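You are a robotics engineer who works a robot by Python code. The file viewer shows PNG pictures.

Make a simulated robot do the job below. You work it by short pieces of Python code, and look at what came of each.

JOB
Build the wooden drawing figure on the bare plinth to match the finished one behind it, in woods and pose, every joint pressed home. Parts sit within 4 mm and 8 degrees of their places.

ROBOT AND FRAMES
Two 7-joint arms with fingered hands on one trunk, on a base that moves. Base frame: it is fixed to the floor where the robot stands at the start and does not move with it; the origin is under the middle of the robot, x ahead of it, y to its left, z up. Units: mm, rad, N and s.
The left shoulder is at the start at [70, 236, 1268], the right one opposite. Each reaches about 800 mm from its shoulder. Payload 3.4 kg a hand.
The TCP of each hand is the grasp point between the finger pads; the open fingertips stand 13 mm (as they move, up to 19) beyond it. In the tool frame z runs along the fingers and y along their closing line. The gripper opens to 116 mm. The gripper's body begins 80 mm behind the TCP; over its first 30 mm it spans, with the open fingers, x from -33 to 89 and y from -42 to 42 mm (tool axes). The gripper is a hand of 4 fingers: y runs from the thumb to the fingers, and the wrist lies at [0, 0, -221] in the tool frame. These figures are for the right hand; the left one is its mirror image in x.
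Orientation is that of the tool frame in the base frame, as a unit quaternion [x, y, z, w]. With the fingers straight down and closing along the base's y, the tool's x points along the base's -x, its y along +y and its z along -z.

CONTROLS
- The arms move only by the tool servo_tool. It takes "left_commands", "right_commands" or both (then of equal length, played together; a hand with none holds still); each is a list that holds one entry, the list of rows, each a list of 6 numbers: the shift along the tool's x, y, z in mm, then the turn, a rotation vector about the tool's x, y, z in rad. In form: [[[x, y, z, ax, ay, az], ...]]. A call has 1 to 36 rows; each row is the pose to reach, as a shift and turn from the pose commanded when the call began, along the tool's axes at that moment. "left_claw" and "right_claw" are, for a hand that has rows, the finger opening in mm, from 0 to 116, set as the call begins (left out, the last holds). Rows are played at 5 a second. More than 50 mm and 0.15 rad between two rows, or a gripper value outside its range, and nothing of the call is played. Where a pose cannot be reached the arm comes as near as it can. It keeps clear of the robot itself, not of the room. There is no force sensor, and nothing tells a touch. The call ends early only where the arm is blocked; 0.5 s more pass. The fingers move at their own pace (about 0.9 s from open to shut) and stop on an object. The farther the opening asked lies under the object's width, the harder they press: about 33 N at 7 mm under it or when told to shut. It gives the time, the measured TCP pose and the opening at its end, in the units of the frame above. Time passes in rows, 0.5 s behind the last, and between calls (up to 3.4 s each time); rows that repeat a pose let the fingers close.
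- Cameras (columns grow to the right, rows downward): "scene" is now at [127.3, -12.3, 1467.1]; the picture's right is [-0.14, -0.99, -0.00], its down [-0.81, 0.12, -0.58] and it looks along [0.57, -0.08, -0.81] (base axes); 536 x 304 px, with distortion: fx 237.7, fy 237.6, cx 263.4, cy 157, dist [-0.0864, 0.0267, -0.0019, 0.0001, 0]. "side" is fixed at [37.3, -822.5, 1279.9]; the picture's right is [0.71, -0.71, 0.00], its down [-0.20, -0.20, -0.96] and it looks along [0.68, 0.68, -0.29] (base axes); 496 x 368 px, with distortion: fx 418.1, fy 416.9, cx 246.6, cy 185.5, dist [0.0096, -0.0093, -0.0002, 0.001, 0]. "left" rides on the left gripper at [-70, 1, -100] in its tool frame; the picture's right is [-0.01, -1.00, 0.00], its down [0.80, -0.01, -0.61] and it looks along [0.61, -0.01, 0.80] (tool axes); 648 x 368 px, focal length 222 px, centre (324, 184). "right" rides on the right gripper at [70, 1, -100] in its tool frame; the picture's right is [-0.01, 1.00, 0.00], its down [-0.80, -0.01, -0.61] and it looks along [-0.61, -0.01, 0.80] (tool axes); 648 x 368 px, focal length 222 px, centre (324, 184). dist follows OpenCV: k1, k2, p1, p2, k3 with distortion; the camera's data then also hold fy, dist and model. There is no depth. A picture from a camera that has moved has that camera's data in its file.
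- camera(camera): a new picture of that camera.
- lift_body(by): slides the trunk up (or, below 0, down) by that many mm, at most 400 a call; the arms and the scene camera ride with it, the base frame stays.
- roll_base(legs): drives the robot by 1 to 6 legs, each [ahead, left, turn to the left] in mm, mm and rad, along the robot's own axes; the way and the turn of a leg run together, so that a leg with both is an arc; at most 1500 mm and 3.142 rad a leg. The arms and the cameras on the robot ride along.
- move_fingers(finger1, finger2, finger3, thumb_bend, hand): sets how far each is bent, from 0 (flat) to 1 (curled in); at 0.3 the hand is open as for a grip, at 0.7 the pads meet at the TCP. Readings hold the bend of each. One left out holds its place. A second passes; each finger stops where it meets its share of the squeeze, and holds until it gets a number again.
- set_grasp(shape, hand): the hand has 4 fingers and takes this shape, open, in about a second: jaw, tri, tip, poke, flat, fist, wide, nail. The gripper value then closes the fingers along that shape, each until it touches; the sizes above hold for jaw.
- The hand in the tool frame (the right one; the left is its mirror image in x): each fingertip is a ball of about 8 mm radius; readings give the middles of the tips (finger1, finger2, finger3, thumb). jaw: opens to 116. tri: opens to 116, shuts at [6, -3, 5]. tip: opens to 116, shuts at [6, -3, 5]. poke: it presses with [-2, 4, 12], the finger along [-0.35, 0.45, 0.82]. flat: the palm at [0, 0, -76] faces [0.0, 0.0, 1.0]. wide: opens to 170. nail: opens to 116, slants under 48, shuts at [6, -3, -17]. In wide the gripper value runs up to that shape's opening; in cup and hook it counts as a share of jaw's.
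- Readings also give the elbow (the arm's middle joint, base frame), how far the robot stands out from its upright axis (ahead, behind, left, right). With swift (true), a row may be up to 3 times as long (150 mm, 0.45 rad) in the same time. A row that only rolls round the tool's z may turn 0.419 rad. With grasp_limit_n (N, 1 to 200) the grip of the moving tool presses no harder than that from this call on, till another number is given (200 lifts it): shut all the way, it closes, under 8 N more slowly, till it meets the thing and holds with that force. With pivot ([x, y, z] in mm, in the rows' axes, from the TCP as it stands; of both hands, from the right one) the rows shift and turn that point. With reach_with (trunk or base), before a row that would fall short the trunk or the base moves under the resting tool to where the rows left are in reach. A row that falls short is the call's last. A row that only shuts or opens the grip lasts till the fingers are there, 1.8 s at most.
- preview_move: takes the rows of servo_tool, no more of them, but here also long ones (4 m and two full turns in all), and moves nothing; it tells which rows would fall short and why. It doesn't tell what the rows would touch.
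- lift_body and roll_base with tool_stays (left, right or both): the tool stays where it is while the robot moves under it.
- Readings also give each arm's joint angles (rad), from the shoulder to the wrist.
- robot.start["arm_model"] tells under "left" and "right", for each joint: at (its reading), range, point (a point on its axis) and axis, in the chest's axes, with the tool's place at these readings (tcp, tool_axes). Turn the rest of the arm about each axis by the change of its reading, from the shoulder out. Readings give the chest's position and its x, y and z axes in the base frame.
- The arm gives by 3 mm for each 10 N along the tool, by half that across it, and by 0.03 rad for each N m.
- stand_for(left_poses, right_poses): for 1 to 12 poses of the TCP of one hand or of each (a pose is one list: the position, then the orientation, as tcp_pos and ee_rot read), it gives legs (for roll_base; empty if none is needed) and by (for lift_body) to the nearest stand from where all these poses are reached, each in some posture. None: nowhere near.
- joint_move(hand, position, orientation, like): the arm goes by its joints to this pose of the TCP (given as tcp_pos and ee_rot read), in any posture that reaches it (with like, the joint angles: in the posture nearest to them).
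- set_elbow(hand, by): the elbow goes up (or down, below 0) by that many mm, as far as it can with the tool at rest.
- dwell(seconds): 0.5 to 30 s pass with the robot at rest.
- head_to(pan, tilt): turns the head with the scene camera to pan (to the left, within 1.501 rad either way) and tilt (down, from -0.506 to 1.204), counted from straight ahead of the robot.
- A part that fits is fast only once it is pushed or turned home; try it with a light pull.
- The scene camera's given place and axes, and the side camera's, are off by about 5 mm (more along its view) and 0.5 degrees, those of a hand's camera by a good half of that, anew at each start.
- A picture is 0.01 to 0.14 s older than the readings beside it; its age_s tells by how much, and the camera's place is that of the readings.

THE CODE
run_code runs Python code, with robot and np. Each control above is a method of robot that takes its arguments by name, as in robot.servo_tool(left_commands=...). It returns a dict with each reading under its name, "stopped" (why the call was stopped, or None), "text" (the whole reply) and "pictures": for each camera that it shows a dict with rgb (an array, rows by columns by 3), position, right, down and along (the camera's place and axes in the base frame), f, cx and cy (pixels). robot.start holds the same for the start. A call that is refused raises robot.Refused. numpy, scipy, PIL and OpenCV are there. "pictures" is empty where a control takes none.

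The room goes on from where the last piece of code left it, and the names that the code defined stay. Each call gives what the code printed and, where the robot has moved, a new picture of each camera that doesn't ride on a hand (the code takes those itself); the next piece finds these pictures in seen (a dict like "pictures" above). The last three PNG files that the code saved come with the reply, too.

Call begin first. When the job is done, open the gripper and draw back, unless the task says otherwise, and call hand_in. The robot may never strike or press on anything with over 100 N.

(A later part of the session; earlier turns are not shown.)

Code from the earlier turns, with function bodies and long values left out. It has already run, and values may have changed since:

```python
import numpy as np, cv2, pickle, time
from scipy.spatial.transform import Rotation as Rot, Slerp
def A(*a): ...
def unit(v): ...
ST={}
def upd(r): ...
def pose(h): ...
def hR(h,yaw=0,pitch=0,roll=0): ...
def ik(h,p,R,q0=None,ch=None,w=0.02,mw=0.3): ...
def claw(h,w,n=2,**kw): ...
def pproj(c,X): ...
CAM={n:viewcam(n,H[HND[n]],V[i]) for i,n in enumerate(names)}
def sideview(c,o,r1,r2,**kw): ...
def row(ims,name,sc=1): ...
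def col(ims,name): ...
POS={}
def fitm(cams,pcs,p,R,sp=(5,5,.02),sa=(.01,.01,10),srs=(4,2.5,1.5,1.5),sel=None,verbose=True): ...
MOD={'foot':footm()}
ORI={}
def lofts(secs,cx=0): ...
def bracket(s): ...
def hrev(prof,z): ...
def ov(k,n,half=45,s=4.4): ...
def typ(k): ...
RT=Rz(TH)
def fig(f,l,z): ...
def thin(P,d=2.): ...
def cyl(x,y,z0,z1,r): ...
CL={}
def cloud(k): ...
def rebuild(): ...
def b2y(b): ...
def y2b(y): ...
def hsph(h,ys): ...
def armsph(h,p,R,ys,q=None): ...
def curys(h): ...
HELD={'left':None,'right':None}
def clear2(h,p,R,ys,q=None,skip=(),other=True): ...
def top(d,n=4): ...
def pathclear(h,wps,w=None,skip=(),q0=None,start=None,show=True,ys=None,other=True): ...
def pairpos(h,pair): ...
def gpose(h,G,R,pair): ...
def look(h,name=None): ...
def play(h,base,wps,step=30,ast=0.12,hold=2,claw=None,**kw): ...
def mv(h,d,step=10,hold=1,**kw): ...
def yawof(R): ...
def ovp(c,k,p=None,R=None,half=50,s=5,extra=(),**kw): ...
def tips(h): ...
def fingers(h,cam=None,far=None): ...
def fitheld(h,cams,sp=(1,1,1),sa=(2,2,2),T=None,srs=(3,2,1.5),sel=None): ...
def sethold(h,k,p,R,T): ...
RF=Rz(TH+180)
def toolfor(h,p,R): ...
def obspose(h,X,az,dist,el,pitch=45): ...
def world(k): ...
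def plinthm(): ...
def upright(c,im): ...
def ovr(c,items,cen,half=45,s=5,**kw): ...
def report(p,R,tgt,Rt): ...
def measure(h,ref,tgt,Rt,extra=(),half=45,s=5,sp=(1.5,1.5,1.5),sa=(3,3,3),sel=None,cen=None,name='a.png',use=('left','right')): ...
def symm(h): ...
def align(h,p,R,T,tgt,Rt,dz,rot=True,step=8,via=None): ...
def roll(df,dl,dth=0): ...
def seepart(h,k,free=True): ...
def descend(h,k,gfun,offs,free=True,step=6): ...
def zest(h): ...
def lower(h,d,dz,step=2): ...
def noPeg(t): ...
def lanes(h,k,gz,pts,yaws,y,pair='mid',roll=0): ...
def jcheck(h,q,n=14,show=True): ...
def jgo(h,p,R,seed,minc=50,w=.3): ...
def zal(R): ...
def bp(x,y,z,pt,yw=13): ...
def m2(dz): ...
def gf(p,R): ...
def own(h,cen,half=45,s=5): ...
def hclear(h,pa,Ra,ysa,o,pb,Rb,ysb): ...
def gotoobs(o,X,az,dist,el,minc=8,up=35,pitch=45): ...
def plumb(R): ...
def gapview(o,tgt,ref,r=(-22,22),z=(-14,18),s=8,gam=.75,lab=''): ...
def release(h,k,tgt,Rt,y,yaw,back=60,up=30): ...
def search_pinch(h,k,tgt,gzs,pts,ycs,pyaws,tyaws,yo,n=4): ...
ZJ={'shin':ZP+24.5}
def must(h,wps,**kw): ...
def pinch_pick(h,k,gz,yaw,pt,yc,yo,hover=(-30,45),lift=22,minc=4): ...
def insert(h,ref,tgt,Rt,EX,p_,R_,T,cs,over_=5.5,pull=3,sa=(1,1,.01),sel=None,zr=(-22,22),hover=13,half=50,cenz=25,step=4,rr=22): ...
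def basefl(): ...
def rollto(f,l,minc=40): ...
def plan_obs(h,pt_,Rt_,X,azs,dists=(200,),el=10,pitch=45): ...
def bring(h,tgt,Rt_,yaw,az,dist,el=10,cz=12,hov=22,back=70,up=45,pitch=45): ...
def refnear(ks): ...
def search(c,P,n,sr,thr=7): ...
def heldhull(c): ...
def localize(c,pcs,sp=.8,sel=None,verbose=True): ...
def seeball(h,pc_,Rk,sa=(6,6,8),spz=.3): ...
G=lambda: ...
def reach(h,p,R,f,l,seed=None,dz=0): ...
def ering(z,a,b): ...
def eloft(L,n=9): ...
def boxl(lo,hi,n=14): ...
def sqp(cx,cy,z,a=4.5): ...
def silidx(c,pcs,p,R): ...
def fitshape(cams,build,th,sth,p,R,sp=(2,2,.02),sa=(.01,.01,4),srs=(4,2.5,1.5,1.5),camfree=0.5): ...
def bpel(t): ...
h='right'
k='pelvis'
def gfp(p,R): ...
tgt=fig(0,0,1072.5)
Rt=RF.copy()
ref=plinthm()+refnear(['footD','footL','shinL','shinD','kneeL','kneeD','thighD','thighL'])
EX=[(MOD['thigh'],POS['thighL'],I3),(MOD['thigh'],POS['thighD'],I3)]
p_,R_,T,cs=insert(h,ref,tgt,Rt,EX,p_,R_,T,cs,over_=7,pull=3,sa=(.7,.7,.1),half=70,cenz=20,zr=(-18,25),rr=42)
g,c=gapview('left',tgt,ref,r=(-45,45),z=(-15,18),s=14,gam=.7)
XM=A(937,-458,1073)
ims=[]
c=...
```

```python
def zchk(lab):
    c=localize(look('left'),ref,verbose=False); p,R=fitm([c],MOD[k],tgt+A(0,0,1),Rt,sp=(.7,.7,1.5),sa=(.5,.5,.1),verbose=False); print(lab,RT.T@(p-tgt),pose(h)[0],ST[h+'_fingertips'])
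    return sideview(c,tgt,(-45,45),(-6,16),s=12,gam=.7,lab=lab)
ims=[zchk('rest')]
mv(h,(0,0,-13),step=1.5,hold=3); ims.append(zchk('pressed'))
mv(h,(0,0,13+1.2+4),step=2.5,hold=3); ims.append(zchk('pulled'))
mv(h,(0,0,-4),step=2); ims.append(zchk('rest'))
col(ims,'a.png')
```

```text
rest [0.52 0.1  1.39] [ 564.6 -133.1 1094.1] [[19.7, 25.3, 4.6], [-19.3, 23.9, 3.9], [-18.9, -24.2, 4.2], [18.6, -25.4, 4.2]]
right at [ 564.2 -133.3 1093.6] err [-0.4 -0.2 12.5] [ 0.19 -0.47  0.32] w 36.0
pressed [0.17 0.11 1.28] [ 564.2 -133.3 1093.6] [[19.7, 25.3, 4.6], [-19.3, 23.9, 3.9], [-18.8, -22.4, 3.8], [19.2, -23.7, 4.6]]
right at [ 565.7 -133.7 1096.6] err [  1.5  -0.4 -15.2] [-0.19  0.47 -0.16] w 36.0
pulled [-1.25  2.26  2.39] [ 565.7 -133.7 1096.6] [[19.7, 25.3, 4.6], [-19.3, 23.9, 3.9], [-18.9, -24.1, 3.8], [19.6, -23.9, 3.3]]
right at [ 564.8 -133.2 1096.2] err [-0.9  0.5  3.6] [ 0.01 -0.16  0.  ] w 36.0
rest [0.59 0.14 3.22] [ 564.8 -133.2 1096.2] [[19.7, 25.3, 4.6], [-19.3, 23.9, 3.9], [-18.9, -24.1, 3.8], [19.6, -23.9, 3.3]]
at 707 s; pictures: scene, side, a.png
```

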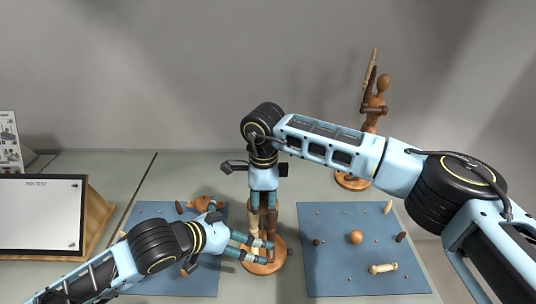

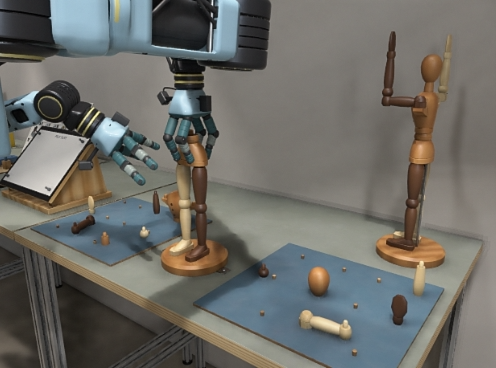

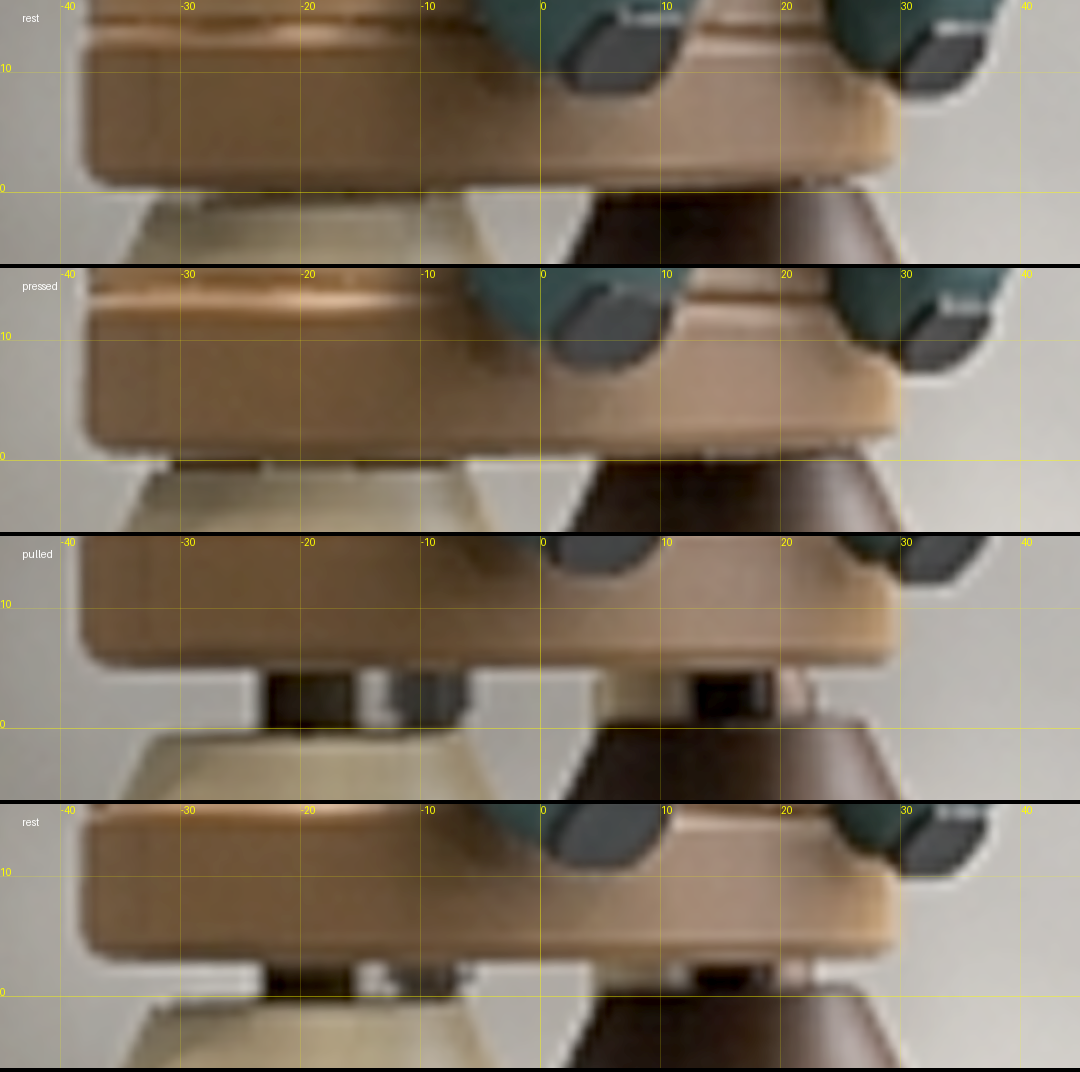

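```python
def zchk(lab):
    c=localize(look('left'),ref,verbose=False); p,R=fitm([c],MOD[k],tgt+A(0,0,1.3),Rt,sp=(.3,.3,3),sa=(.5,.5,.1),srs=(6,3,1.5),verbose=False); print(lab,RT.T@(p-tgt),pose(h)[0])
    return sideview(c,tgt,(-45,45),(-5,9),s=7,gam=.7,lab=lab)
# commanded height now about +1.3 (the seat)
ims=[]; zc=0
for d in (-1.5,-1.5,-1.5,-1.5,-3):
    mv(h,(0,0,d),step=1.5,hold=1); zc+=d; ims.append(zchk('cmd %.1f'%zc))
mv(h,(0,0,-zc),step=2); zc=0; ims.append(zchk('cmd 0'))
col([row(ims[i:i+2],None) for i in range(0,len(ims),2)],'a.png')
```

```text
right at [ 565.  -134.3 1092.4] err [ 0.2 -1.1 -2.3] [ 0.08  0.09 -0.09] w 36.0
cmd -1.5 [0.32 0.18 0.71] [ 565.  -134.3 1092.4]
right at [ 564.6 -134.3 1091.9] err [-0.4  0.   1. ] [-0.08 -0.09  0.  ] w 36.0
cmd -3.0 [0.25 0.14 0.25] [ 564.6 -134.3 1091.9]
right at [ 564.9 -133.2 1092.1] err [0.3 1.1 1.7] [-0.06 -0.25 -0.08] w 36.0
cmd -4.5 [0.29 0.16 0.34] [ 564.9 -133.2 1092.1]
right at [ 565.1 -133.2 1092. ] err [0.2 0.  1.4] [0. 0. 0.] w 36.0
cmd -6.0 [0.28 0.29 0.35] [ 565.1 -133.2 1092. ]
right at [ 565.2 -133.2 1091.9] err [0.1 0.  2.9] [ 0.08  0.09 -0.  ] w 36.0
cmd -9.0 [0.42 0.31 0.36] [ 565.2 -133.2 1091.9]
right at [ 565.4 -133.2 1092.4] err [ 0.2  0.  -8.5] [-0.1   0.24 -0.  ] w 36.0
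cmd 0 [0.3  0.21 0.41] [ 565.4 -133.2 1092.4]
at 711 s; pictures: scene, side, a.png
```

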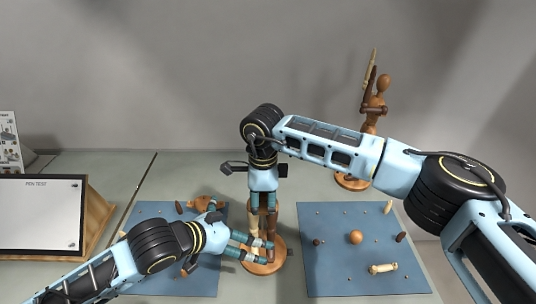

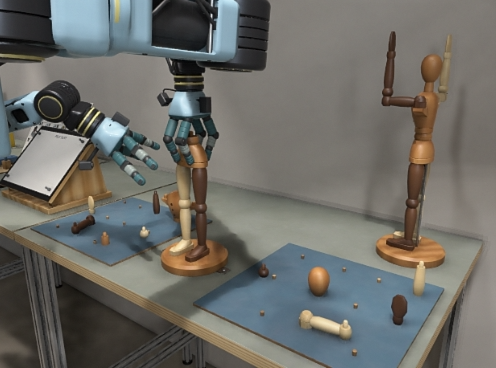

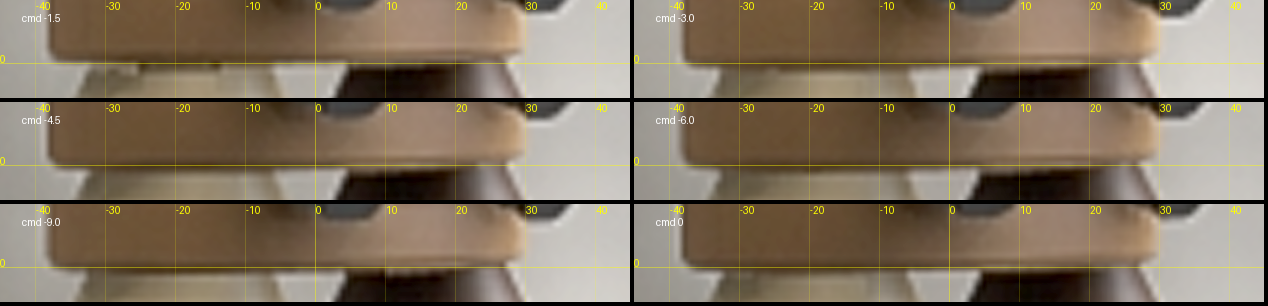

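```python
ims=[]; zc=0
for d in (1,1,1):
    mv(h,(0,0,d),step=1,hold=1); zc+=d; ims.append(zchk('cmd %.1f'%zc))
mv(h,(0,0,-zc-1),step=2); zc=-1; ims.append(zchk('cmd -1'))
col([row(ims[i:i+2],None) for i in range(0,len(ims),2)],'a.png')
```

```text
right at [ 566.6 -134.6 1092.5] err [ 1.2 -1.4 -0.9] [ 0.16  0.01 -0.  ] w 36.0
cmd 1.0 [0.29 0.1  1.05] [ 566.6 -134.6 1092.5]
right at [ 565.5 -134.6 1093.8] err [-1.1  0.   0.3] [-0.09  0.08  0.16] w 36.0
cmd 2.0 [0.3  0.24 3.11] [ 565.5 -134.6 1093.8]
right at [ 566.1 -134.5 1095.7] err [0.6 0.1 0.9] [ 0.08  0.09 -0.  ] w 36.0
cmd 3.0 [0.33 0.21 3.74] [ 566.1 -134.5 1095.7]
right at [ 565.1 -133.1 1094.1] err [-1.   1.4  2.4] [ 0.09 -0.08 -0.  ] w 36.0
cmd -1 [0.24 0.28 1.27] [ 565.1 -133.1 1094.1]
at 713 s; pictures: scene, side, a.png
```

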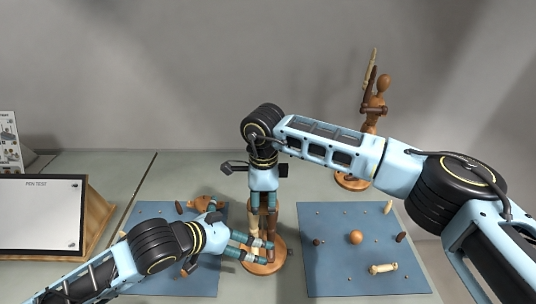

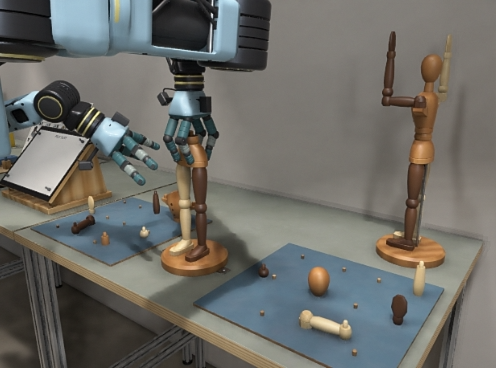

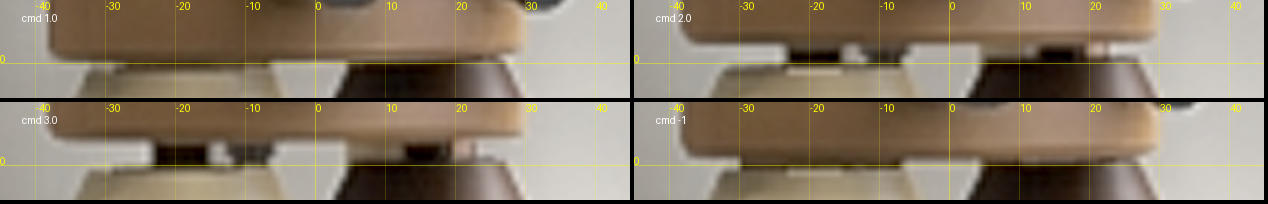

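```python
mv(h,(0,0,14),step=2.5)
p_,R_,T,cs=measure(h,ref,tgt,Rt,EX,half=70,s=4.5,sa=(1,1,.3),sp=(1.5,1.5,1.5),cen=tgt+A(0,0,20))
d=RT.T@(p_-tgt)
lower(h,d,d[2]-5); zc=5
ims=[]
def zchk(lab):
    c=localize(look('left'),ref,verbose=False); z0=max(pose(h)[0][2]-1092.0,0)
    p,R=fitm([c],MOD[k],tgt+A(0,0,z0),Rt,sp=(.3,.3,3),sa=(.5,.5,.1),srs=(4,2,1.5),verbose=False); print(lab,RT.T@(p-tgt),np.degrees(RT.T@Rot.from_matrix(R@Rt.T).as_rotvec()))
    return sideview(c,tgt,(-45,45),(-5,9),s=7,gam=.7,lab=lab)
ims.append(zchk('cmd 5'))
for d in (-1.5,-1.5,-1.5,-1.5,-1.5,-2,-2):
    mv(h,(0,0,d),step=2,hold=1); zc+=d; ims.append(zchk('cmd %.1f'%zc))
col([row(ims[i:i+2],None) for i in range(0,len(ims),2)],'b.png')
```

```text
right at [ 565.7 -135.  1106.2] err [ 0.6 -1.9 -1.9] [-0.15 -0.17 -0.09] w 35.9
loc left [-0.48 -0.07 -0.48]
loc right [ 0.86 -0.08  0.71]
fit [ 563.23 -132.93 1086.32] yaw -172.0 tilt [ 0.08 -0.19] n [138, 246] med 0.28 sd [0.15 0.15 0.09 0.22 0.19 0.4 ]
offset f,l,z [ 0.11 -0.51 13.82] rot about f,l,z [0.2  0.05 0.32]
right at [ 565.4 -134.2 1098.8] err [-0.13  0.31  1.42] [-0.01  0.16 -0.  ] w 36.0
cmd 5 [0.25 0.23 6.24] [-0.12 -0.    0.01]
right at [ 565.  -134.2 1096.9] err [-0.4  0.  -0.4] [ 0.01 -0.16  0.  ] w 36.0
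cmd 3.5 [0.25 0.23 4.52] [0.09 0.2  0.01]
right at [ 566.  -134.4 1094.3] err [ 1.  -0.2 -1.1] [0.   0.   0.09] w 36.0
cmd 2.0 [0.29 0.26 3.13] [ 0.24 -0.01  0.  ]
right at [ 565.9 -134.8 1094. ] err [-0.1 -0.4  1.2] [0.08 0.09 0.09] w 36.0
cmd 0.5 [0.41 0.42 1.93] [ 0.42 -0.3   0.02]
right at [ 565.2 -133.  1093.2] err [-0.7  1.8  0.7] [-0.15 -0.17 -0.09] w 36.0
cmd -1.0 [0.11 0.36 1.23] [-0.67 -0.52 -0.01]
right at [ 565.2 -133.  1093.2] err [0.  0.  1.5] [ 0.01 -0.16  0.  ] w 36.0
cmd -2.5 [0.24 0.28 1.22] [-0.55 -0.29  0.01]
right at [ 565.2 -133.  1093.1] err [0.  0.  1.9] [0. 0. 0.] w 36.0
cmd -4.5 [0.19 0.26 1.36] [-0.34 -0.25  0.  ]
right at [ 565.2 -132.9 1093. ] err [0.  0.1 1.9] [0. 0. 0.] w 36.0
cmd -6.5 [0.11 0.24 1.27] [-1.01 -0.75  0.  ]
at 720 s; pictures: scene, side, a.png, b.png
```

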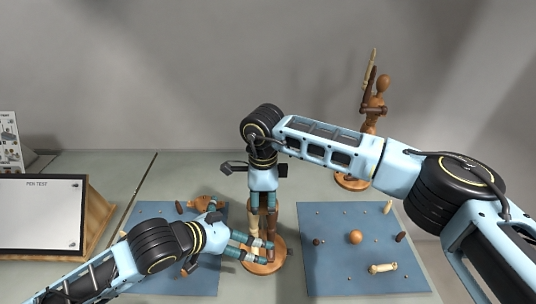

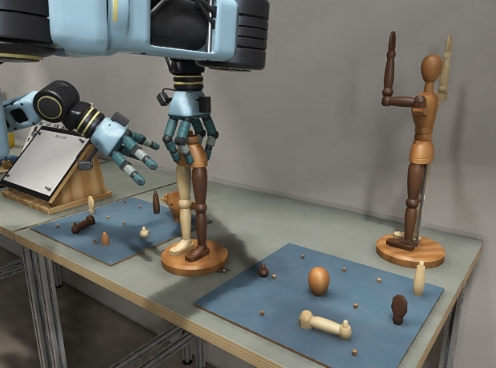

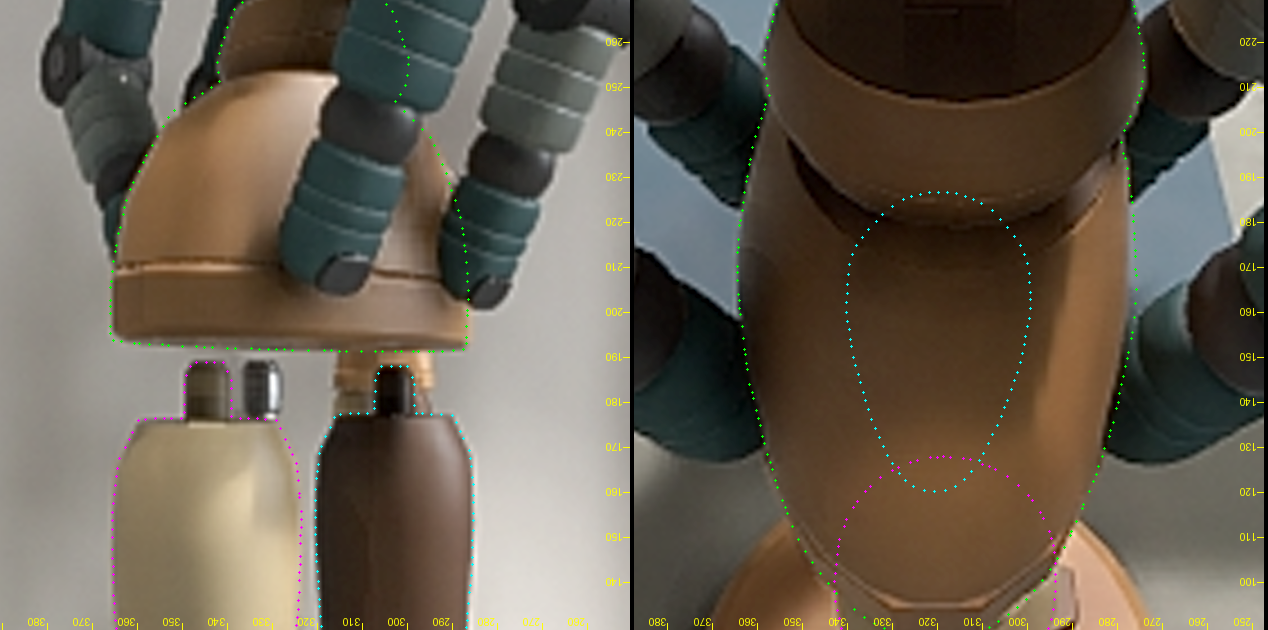

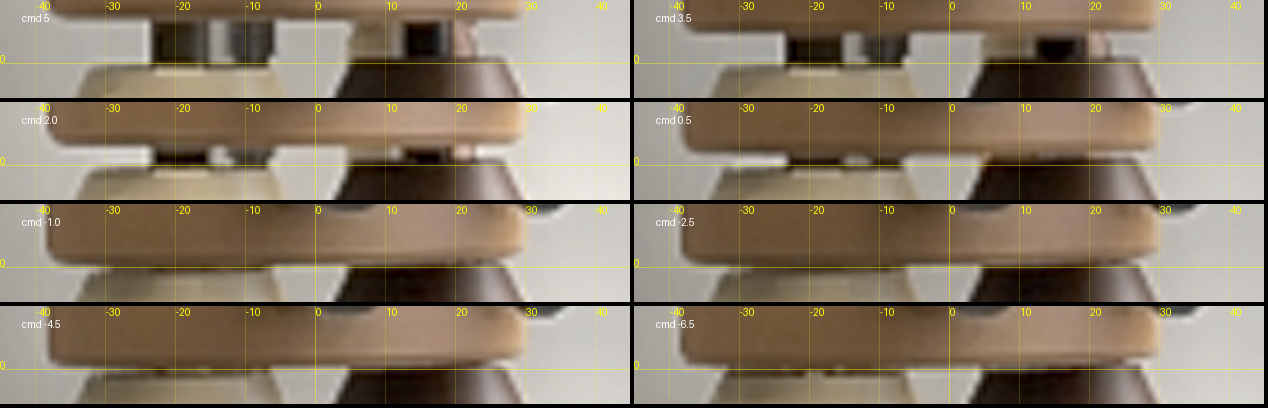

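```python
ims=[]
for d in (6.5,1.2,1.2):
    mv(h,(0,0,d),step=1.5,hold=1); zc+=d; ims.append(zchk('cmd %.1f'%zc))
mv(h,(0,0,-3.5),step=1.5); zc-=3.5; ims.append(zchk('cmd %.1f'%zc))
col([row(ims[i:i+2],None) for i in range(0,len(ims),2)],'b.png')
```

```text
right at [ 565.3 -132.9 1093.3] err [ 0.1  0.  -6.2] [-0.09  0.08 -0.  ] w 36.0
cmd 0.0 [0.18 0.42 1.25] [-0.47 -0.5  -0.01]
right at [ 565.3 -132.9 1093.4] err [ 0.   0.  -1.1] [ 0.08  0.09 -0.  ] w 36.0
cmd 1.2 [0.2  0.38 1.37] [-0.48 -0.47 -0.  ]
right at [ 565.3 -132.9 1093.4] err [ 0.   0.  -1.2] [0. 0. 0.] w 36.0
cmd 2.4 [0.31 0.33 1.34] [-0.34 -0.42  0.02]
right at [ 565.2 -132.9 1093.3] err [-0.1  0.   3.4] [0. 0. 0.] w 36.0
cmd -1.1 [0.19 0.37 1.26] [-0.68 -0.65 -0.  ]
at 723 s; pictures: scene, side, b.png
```

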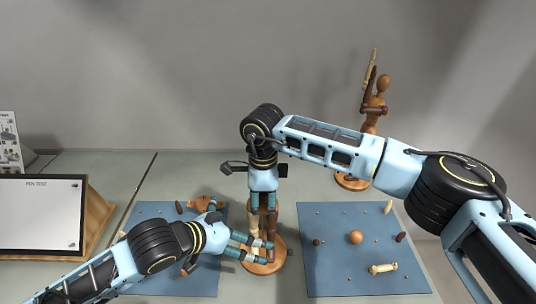

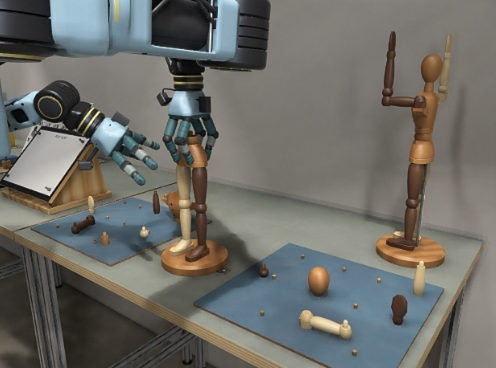

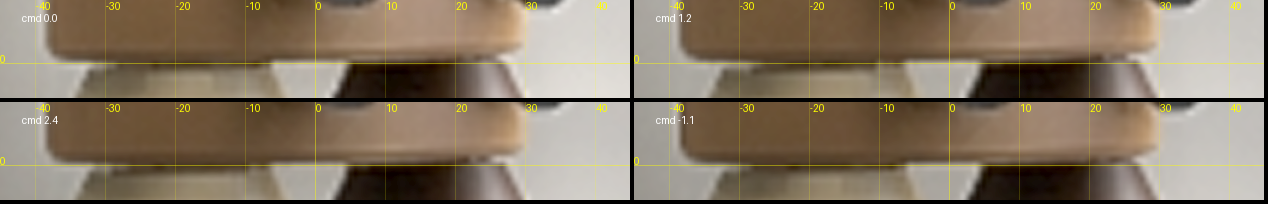

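```python
mv(h,(0,0,1),step=1)
claw(h,72,n=4); HELD[h]=None
ZJ['pelvis']=1073.75; POS[k]=fig(0,0,1073.75); ORI[k]=RF.copy(); rebuild()
b=pose(h); must(h,[(b[0]+A(0,0,100),b[1]),(A(560,-260,1260),hR(h,70,25))],minc=5,step=20)
ims=[zchk('free')]
c=localize(look('left'),ref); p,R=fitm([c],MOD['pelvis'],POS[k],RF,sp=(.5,.5,2),sa=(.5,.5,.3)); report(p,R,POS[k],RF)
row([ovr(c,[(MOD['pelvis'],POS[k],RF)],fig(0,0,1100),half=70,s=5)],'a.png')
X=POS['chest']+A(0,0,45)
for az in (-60,-30,0,20):
  for el,dist in((12,200),(20,200)):
    p,R=obspose('left',X,az,dist,el); q,e,mg=ik('left',p,R,A(ST['left_joint angles']),w=.05)
    print(az,el,p,top(clear2('left',p,R,(94,94),q),3),q,'%.1f %.2f'%(e,mg))
```

```text
right at [ 565.2 -132.9 1093.3] err [ 0.  0. -1.] [0. 0. 0.] w 36.0
clear [('pelvis', 15.0), ('rod', 30.2), ('thighD', 35.1), ('thighL', 35.7)] ikerr 0.0 margin 0.34 q [ 1.76  0.89 -1.41  1.82 -1.32  1.4  -1.7 ]
right at [ 558.5 -260.2 1257.6] err [-1.5 -0.2 -2.4] [ 0.13 -0.02  0.06] w 70.8
   q [1.564, 0.857, -1.171, 1.834, -1.428, 1.513, -1.662]
free [  0.    0.  165.6] [0. 0. 0.]
loc left [-0.05 -0.16 -0.14]
fit [ 563.22 -132.29 1073.96] yaw -172.3 tilt [-0.66  0.32] n [181] med 0.29 sd [0.65 0.39 0.23 0.38 0.56 0.49]
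offset f,l,z [0.18 0.13 0.21] rot about f,l,z [-0.41 -0.61  0.1 ]
-60 12 [645.23 145.43 921.48] [('foreD', 35.2), ('easel', 42.8), ('table', 53.1)] [ 0.79  0.53 -0.63  0.72  1.57 -1.14 -3.  ] 26.4 0.00
-60 20 [649.08 138.76 948.3 ] [('foreD', 45.7), ('easel', 49.9), ('chest', 68.9)] [ 0.84  0.52 -0.62  0.7   1.57 -1.19 -3.  ] 15.0 0.00
-30 12 [617.26 118.19 921.48] [('foreD', 17.3), ('elbowL', 26.3), ('mpegs', 46.9)] [ 0.41  0.68 -0.56  1.33  1.2  -0.73 -2.17] 0.0 0.83
-30 20 [623.92 114.34 948.3 ] [('foreD', 27.7), ('elbowL', 53.9), ('chest', 64.0)] [ 0.45  0.71 -0.57  1.39  1.18 -0.78 -2.1 ] 0.0 0.91
0 12 [606.66  80.61 921.48] [('neck', 45.2), ('foreD', 49.6), ('mpegs', 50.8)] [ 0.33  0.62 -0.69  1.62  0.25 -0.83 -0.94] 0.0 0.89
0 20 [614.35  80.61 948.3 ] [('foreD', 57.9), ('chest', 73.1), ('neck', 73.1)] [ 0.37  0.63 -0.68  1.67  0.29 -0.89 -0.96] 0.0 0.85
20 12 [610.86  54.75 921.48] [('mpegs', 49.1), ('plinth', 50.4), ('table', 53.1)] [ 0.4   0.42 -0.78  1.56 -0.1  -1.12 -0.5 ] 0.0 0.82
20 20 [618.09  57.38 948.3 ] [('pelvis', 64.9), ('kneeL', 66.7), ('shinL', 67.7)] [ 0.43  0.43 -0.76  1.61 -0.05 -1.18 -0.54] 0.0 0.83
at 729 s; pictures: scene, side, a.png
```

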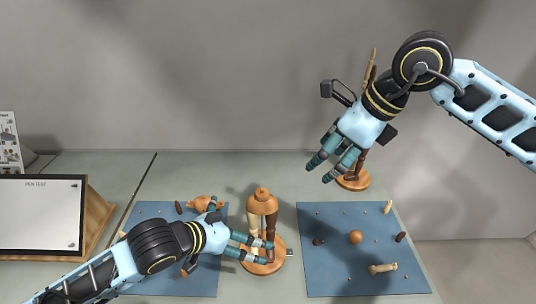

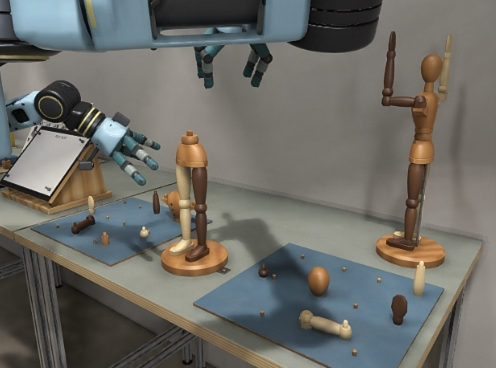

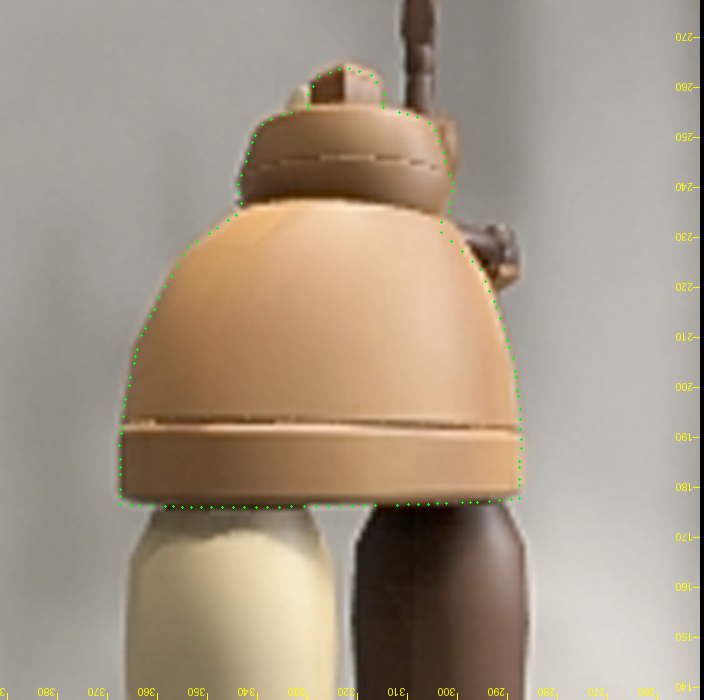

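```python
b=pose('left'); PCc=[]
p,R=obspose('left',X,7,200,14)
must('left',[(b[0]+A(-20,60,10),b[1]),(A(560,70,1050),hR('left',0,45,180)),(p+A(0,0,50),R),(p,R)],minc=25,hold=2); PCc.append(look('left'))
p,R=obspose('left',X,-40,205,22)
must('left',[(pose('left')[0]+A(0,0,45),pose('left')[1]),(p+A(0,0,20),R),(p,R)],minc=20,hold=2); PCc.append(look('left'))
row([ovr(c,[(MOD['chest'],POS['chest'],ORI['chest'])],X,half=(90,70),s=4) for c in PCc],'a.png')
old=[(n_,c) for n_,c in CAM.items() if 40<pproj(c,X)[0][0][0]<608 and 40<pproj(c,X)[0][0][1]<328 and 0<pproj(c,X)[1][0]<380]
print([(n_,round(float(np.linalg.norm(c['position']-X))),np.round(unit(X-c['position']),2)) for n_,c in old])
ims=[ovr(c,[],X,half=60,s=2.7,lab=str(n_)) for n_,c in old[:12]]
col([row(ims[i:i+4],None) for i in range(0,len(ims),4)],'b.png')
```

```text
clear [('pelvis', 44.3), ('thighL', 47.4), ('mpegs', 52.8), ('neck', 53.8)] ikerr 0.0 margin 0.15 q [ 0.34  0.55 -0.7   1.64  0.11 -0.95 -0.78]
left at [605.2  70.9 927.8] err [-3.45 -0.7  -0.48] [ 0.24 -0.1  -0.08] w 167.1
   q [0.325, 0.562, -0.703, 1.663, 0.093, -0.951, -0.766]
clear [('foreD', 33.9), ('elbowL', 62.7), ('mpegs', 66.4), ('neck', 66.5)] ikerr 0.0 margin 0.57 q [ 0.59  0.74 -0.67  1.23  1.48 -0.85 -2.43]
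left at [632.4 125.2 959. ] err [ 3.2  -0.08  2.31] [-0.08  0.25  0.06] w 167.1
   q [0.634, 0.778, -0.752, 1.248, 1.536, -0.82, -2.414]
[('L1', 361, array([ 0.44, -0.25, -0.86])), ('cL6', 334, array([ 0.69, -0.14, -0.71])), ('pL0', 330, array([ 0.71,  0.42, -0.56])), ('pL2', 253, array([ 0.55,  0.25, -0.8 ])), ('fD10', 439, array([ 0.7 ,  0.69, -0.19])), ('fD11', 361, array([ 0.67,  0.69, -0.27])), ('fD12', 362, array([ 0.67,  0.69, -0.27])), ('kn1', 334, array([ 0.55,  0.42, -0.73]))]
at 735 s; pictures: scene, side, a.png, b.png
```

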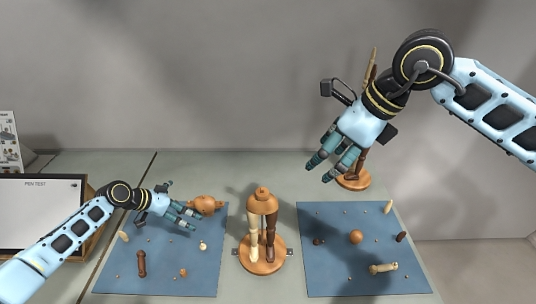

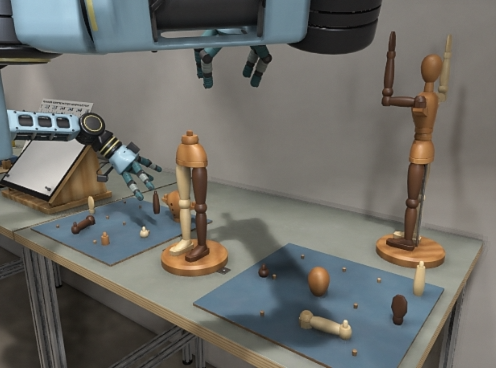

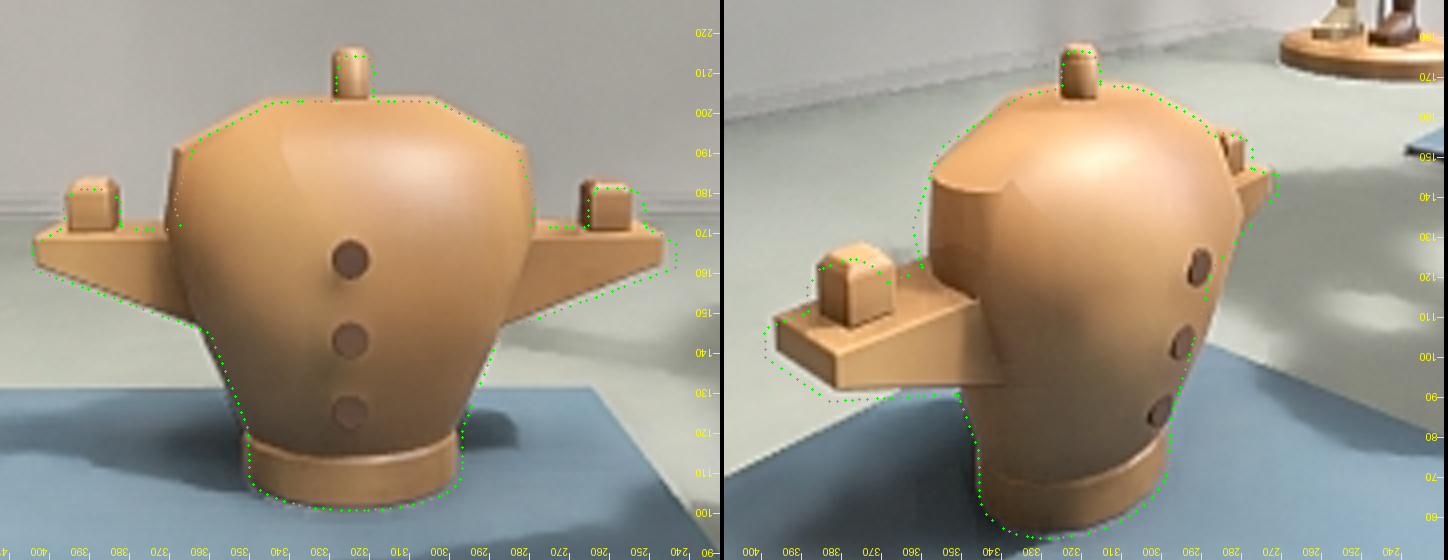

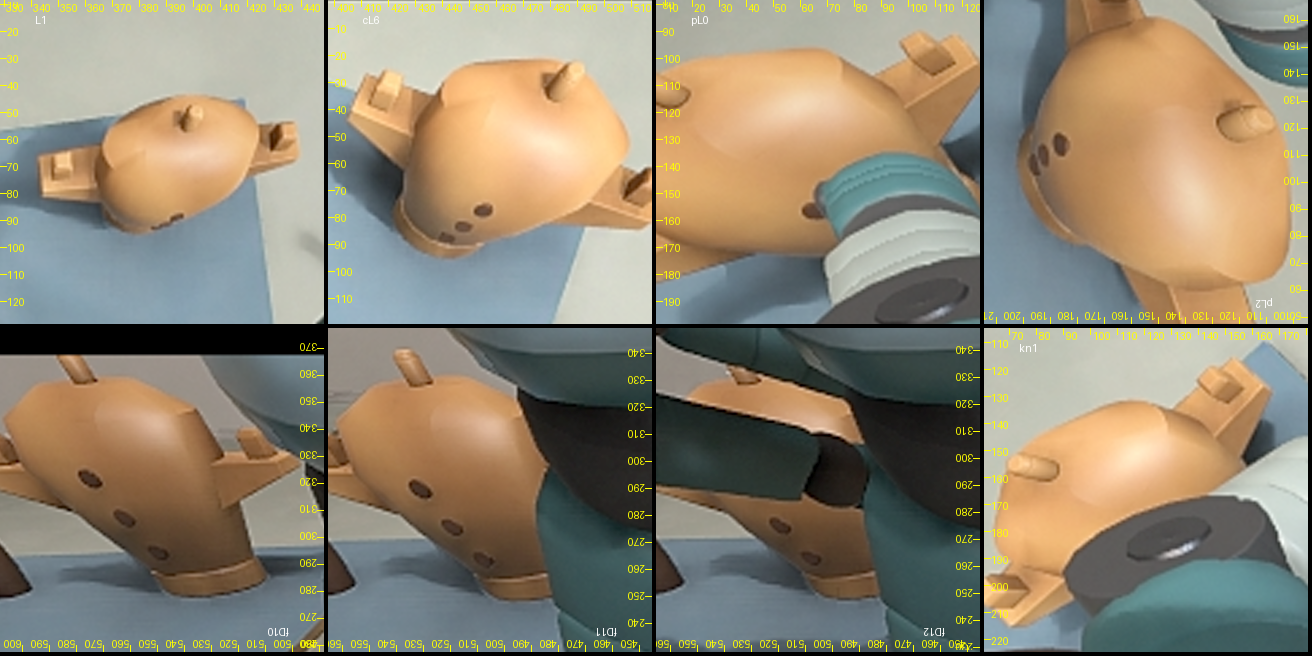

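```python
def brk(s,y0,y1,zt,zb0,zb1,w):
    def sec(y,zb):
        P=np.array([[w,zt],[-w,zt],[-w,zb],[w,zb],[w,zt]]); Q=np.concatenate([P[i]+(P[i+1]-P[i])*np.linspace(0,1,22,endpoint=False)[:,None] for i in range(4)]); return np.c_[Q[:,0],np.full(len(Q),s*y),Q[:,1]]
    return np.concatenate([sec(y0+(y1-y0)*t,zb0+(zb1-zb0)*t) for t in np.linspace(0,1,36)])
CZ=[9.5,22,35,46,56,66]
def bchest(t):
    out=eloft([(0,t[0],t[1]),(9.5,t[0],t[1])])
    zs=CZ+[t[2],t[3]]; bs=t[4:12]; as_=t[12:20]; xs=np.interp(zs,[9.5,35,60,85],[0,t[20],t[21],t[22]])
    for i in range(7):
        out.append(np.concatenate([ering(zs[i]+(zs[i+1]-zs[i])*u,as_[i]+(as_[i+1]-as_[i])*u,bs[i]+(bs[i+1]-bs[i])*u)+A(xs[i]+(xs[i+1]-xs[i])*u,0,0) for u in np.linspace(0,1,12)]))
    for s in(1,-1): out+=[brk(s,28,t[23],t[24],t[25],t[26],t[27])]+sqp(0,s*t[28],t[24],4.5)
    out+=eloft([(t[3]-1,4,4),(t[3]+7,4,4),(t[3]+10,2.7,2.7)],7)
    return out
th=[17,23,74,84.5, 22,26.5,32,36,38,37.5,35.5,17, 16,18.5,22,24.5,25.5,24.5,21,10, 0,0,0, 65,55.5,34,49.5,9,55]
sth=[2,2,2,2]+[2]*8+[2]*8+[1.5]*3+[2,1.5,2,2,1.5,2]
cams=PCc+[CAM['L1'],CAM['cL6']]
pp,RR,tch,dc=fitshape(cams,bchest,th,sth,POS['chest'],ORI['chest'],srs=(5,3,2,1.5,1.5))
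row([ovr(c,[(bchest(tch),pp+d,RR)],X,half=(90,70),s=4) for c,d in zip(cams[:2],dc)],'a.png')
row([ovr(c,[(bchest(tch),pp+d,RR)],X,half=(75,60),s=4) for c,d in zip(cams[2:],dc[2:])],'b.png')
```

```text
fit [681.53  79.98 856.11] yaw -172.3 n [308, 253, 155, 212] med 0.18
[17.71 23.63 73.37 83.59 23.32 27.62 32.66 36.64 39.29 37.87 36.84 17.77 17.04 20.38 23.74 24.86 25.89 24.19 21.39 12.25  2.75  5.2  -0.27 64.66 55.5  34.61
 48.96  9.42 55.2 ]
[[-0.93  0.6   0.77]
 [ 0.84  0.03  0.62]
 [ 0.02 -0.57 -0.46]
 [ 0.04 -0.04  0.3 ]]
at 735 s; pictures: a.png, b.png
```

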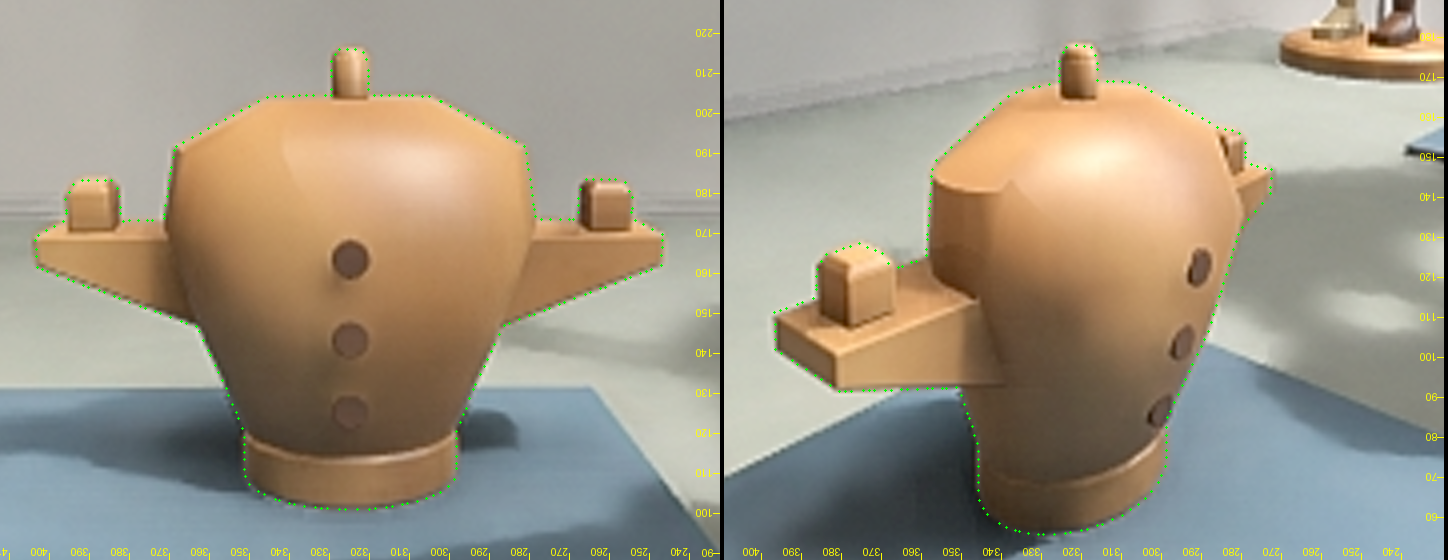

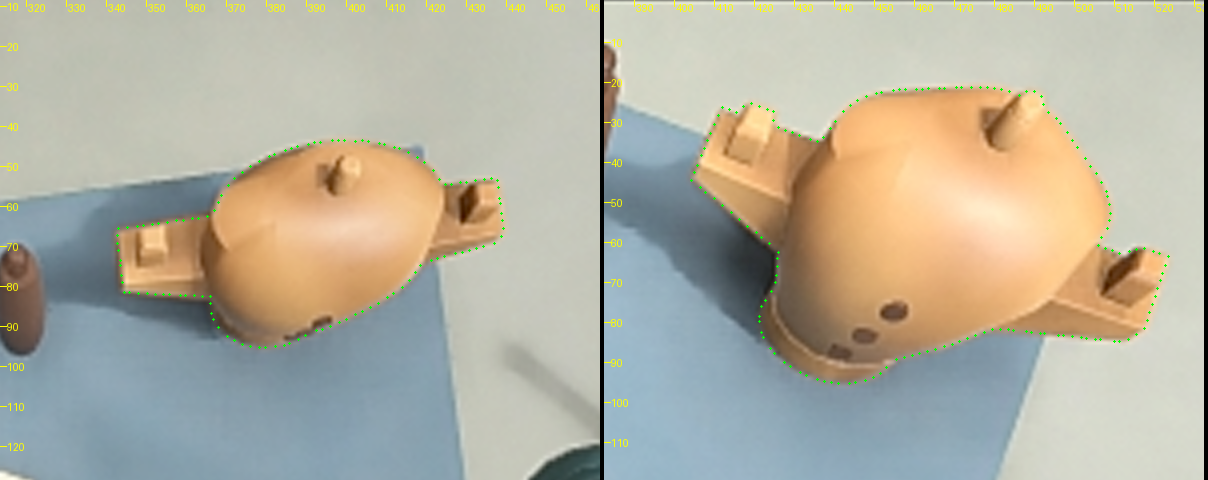

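```python
MOD['chest']=bchest(tch); POS['chest']=pp; ORI['chest']=RR; CL.pop('chest',None); rebuild()
b=pose('left'); must('left',[(b[0]+A(0,0,60),b[1]),(A(600,110,1130),hR('left',-50,45,180))],minc=20)
upd(robot.set_grasp(shape='jaw',hand='left'))
must('left',[(A(600,110,1130),hR('left',-55,40,90))],minc=20,ast=.14)
must('left',[(A(600,110,1130),hR('left',-65,25,0))],minc=20,ast=.14,hold=1)
h='left';k='chest'
ZJ['chest']=1073.75+61.7+.7
for dz in (0,100):
    Rg=hR(h,-82.4,0); G_=POS[k]+ORI[k]@A(4,0,52); p,R=gpose(h,G_,Rg,'mid'); q,e,mg=reach(h,p,R,*basefl(),dz=dz)
    p2,R2=gpose(h,fig(-4,0,ZJ['chest']+52+20),Rg,'mid'); q2,e2,mg2=reach(h,p2,R2,*basefl(),seed=q,dz=dz)
    print(dz,'pick',q,'%.1f %.2f'%(e,mg),'place',q2,'%.1f %.2f'%(e2,mg2),top(clear2(h,p,R,(46,46),skip=[k],other=False),2))
must('right',[(A(540,-300,1250),hR('right',60,40,90))],minc=20,ast=.14)
must('right',[(A(530,-300,1240),hR('right',55,45,180))],minc=20,ast=.14,hold=1)
upd(robot.set_grasp(shape='wide',hand='right'))
```

```text
clear [('foreD', 47.1), ('chest', 80.3), ('elbowL', 80.4), ('mpegs', 96.8)] ikerr 0.0 margin 0.63 q [ 0.82  0.97 -0.67  1.57  1.64 -1.16 -2.25]
left at [ 598.7  108.  1128.2] err [-1.3 -2.  -1.8] [-0.03  0.15  0.14] w 167.1
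   q [0.782, 0.983, -0.641, 1.6, 1.63, -1.159, -2.243]
clear [('pelvis', 143.6), ('thighL', 154.7), ('foreD', 166.7), ('chest', 169.6)] ikerr 0.0 margin 0.71 q [ 0.9   0.91 -0.71  1.49  1.61 -1.3  -0.74]
left at [ 601.1  112.7 1129.3] err [ 1.1  2.7 -0.7] [ 0.06 -0.02 -0.08] w 115.8
   q [0.901, 0.923, -0.707, 1.494, 1.62, -1.295, -0.752]
clear [('pelvis', 156.1), ('thighL', 164.4), ('foreD', 171.9), ('chest', 173.3)] ikerr 0.0 margin 0.43 q [ 1.11  0.77 -0.83  1.33  1.47 -1.57  0.73]
left at [ 599.3  108.  1131.6] err [-0.7 -2.   1.6] [ 0.24  0.04 -0.15] w 115.8
   q [1.122, 0.785, -0.85, 1.354, 1.491, -1.573, 0.745]
0 pick [ 1.17  0.02 -0.84  0.2   0.79 -1.25  0.14] 28.6 0.17 place [ 1.86  0.16 -1.64  1.22  1.84 -1.65  1.06] 0.0 0.36 [('table', 43.6), ('mpegs', 69.2)]
100 pick [ 1.01  0.02 -0.83  0.2   0.76 -1.04  0.15] 61.9 0.16 place [ 1.51  0.19 -1.47  1.29  1.49 -1.64  1.1 ] 0.0 0.37 [('table', 43.6), ('mpegs', 69.2)]
clear [('pelvis', 145.0), ('thighD', 189.5), ('rod', 200.8), ('thighL', 209.2)] ikerr 0.0 margin 0.36 q [ 1.47  1.25 -1.15  2.16 -1.42  1.16  0.  ]
right at [ 541.1 -302.5 1250.2] err [ 1.1 -2.5  0.2] [-0.23 -0.22 -0.08] w 70.8
   q [1.414, 1.253, -1.11, 2.168, -1.443, 1.155, 0.007]
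clear [('pelvis', 162.4), ('thighD', 194.7), ('rod', 213.3), ('thighL', 223.2)] ikerr 0.0 margin 0.22 q [ 1.38  1.36 -1.15  2.3  -1.54  0.99  1.7 ]
right at [ 530.9 -300.2 1238.7] err [ 0.9 -0.2 -1.3] [0.16 0.28 0.04] w 70.8
   q [1.342, 1.353, -1.107, 2.3, -1.543, 1.002, 1.709]
at 750 s; pictures: scene, side
```

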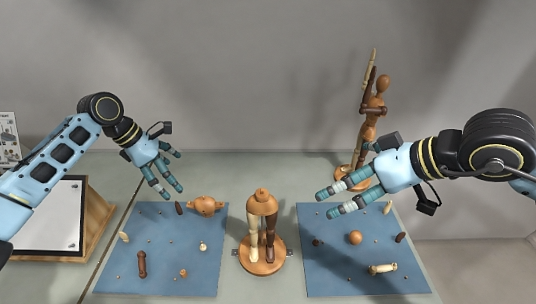

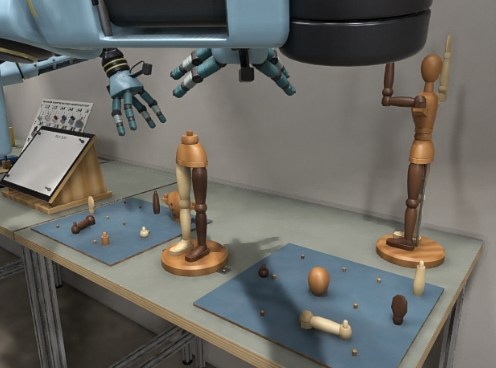

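```python
for f,dz in((-510,-100),(-510,-160),(-470,-60),(-470,-100)):
    p,R=gpose(h,G_,Rg,'mid'); q,e,mg=reach(h,p,R,f,-4,dz=dz,seed=(1.3,.3,-1.3,.8,1.2,-1.4,.6)); q2,e2,mg2=reach(h,p+A(0,0,60),R,f,-4,dz=dz,seed=q)
    print(f,dz,q,'%.1f %.2f'%(e,mg),q2,'%.1f %.2f'%(e2,mg2))
```

```text
-510 -100 [ 1.37  0.04 -1.31  0.2   1.28 -1.4   0.16] 9.5 0.17 [ 1.46  0.03 -1.2   0.21  1.19 -1.53  0.16] 3.5 0.17
-510 -160 [ 1.47  0.04 -1.34  0.21  1.33 -1.51  0.17] 3.5 0.17 [ 1.57  0.04 -1.25  0.21  1.25 -1.63  0.16] 2.5 0.17
-470 -60 [ 1.22  0.29 -1.32  0.71  1.24 -1.41  0.4 ] 0.0 0.59 [ 1.3   0.36 -1.29  0.86  1.26 -1.54  0.46] 0.0 0.47
-470 -100 [ 1.27  0.35 -1.31  0.82  1.26 -1.5   0.45] 0.0 0.51 [ 1.41  0.4  -1.39  0.9   1.38 -1.57  0.5 ] 0.0 0.43
at 750 s; pictures: none, as the robot has not moved
```

```python
print(robot.start.get('stands out'), ST['stands out'], basefl())
print(robot.start['text'][:1500])
r=robot.stand_for(left_poses=[[float(x) for x in list(p)+list(Rot.from_matrix(R).as_quat())]]); print(r['text'][:400])
```

```text
[444.0, 263.0, 358.0, 555.0] [661.0, 263.0, 487.0, 566.0] [-511.27   -4.33]
time_s: 0.0
left_tcp_pos: [349.3, 6.3, 1222.2]
left_ee_rot: [0.0, 1.0, 0.0, -0.001]
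left_width: 116.0
left_shape: jaw
left_bend: [0.3, 0.3, 0.3, 0.3]
left_fingertips: [[-18.7, 66.1, 5.1], [18.6, 65.7, 4.8], [18.4, -65.7, 4.8], [-18.7, -65.5, 4.9]]
left_joint angles: [1.915, 0.342, -1.349, 1.829, -1.162, 1.798, 0.0]
left_elbow: [318.0, 302.4, 1366.1]
right_tcp_pos: [363.1, -308.4, 1187.8]
right_ee_rot: [0.001, 1.0, 0.001, 0.0]
right_width: 116.1
right_shape: jaw
right_bend: [0.3, 0.3, 0.3, 0.3]
right_fingertips: [[19.0, 65.5, 5.0], [-19.1, 66.1, 4.9], [-18.8, -65.8, 5.0], [19.2, -65.7, 4.9]]
right_joint angles: [-0.087, 2.025, 0.407, 2.135, -1.03, 1.569, 2.25]
right_elbow: [106.4, -477.6, 1394.8]
trunk travel left (down, up): [-775.0, 165.0]
robot x, y, heading: [0.1, -0.4, -0.004]
stands out: [444.0, 263.0, 358.0, 555.0]
chest position: [2.2, -2.3, 1268.6]
chest axes: [[1.0, 0.0, -0.0022], [0.0, 1.0, 0.0011], [0.0022, -0.0011, 1.0]]
head pan, tilt: [-0.143, 0.949]
legs: [[150.0, 0.0, 0.0]]
by: -100.0
at 750 s; pictures: scene, side
```

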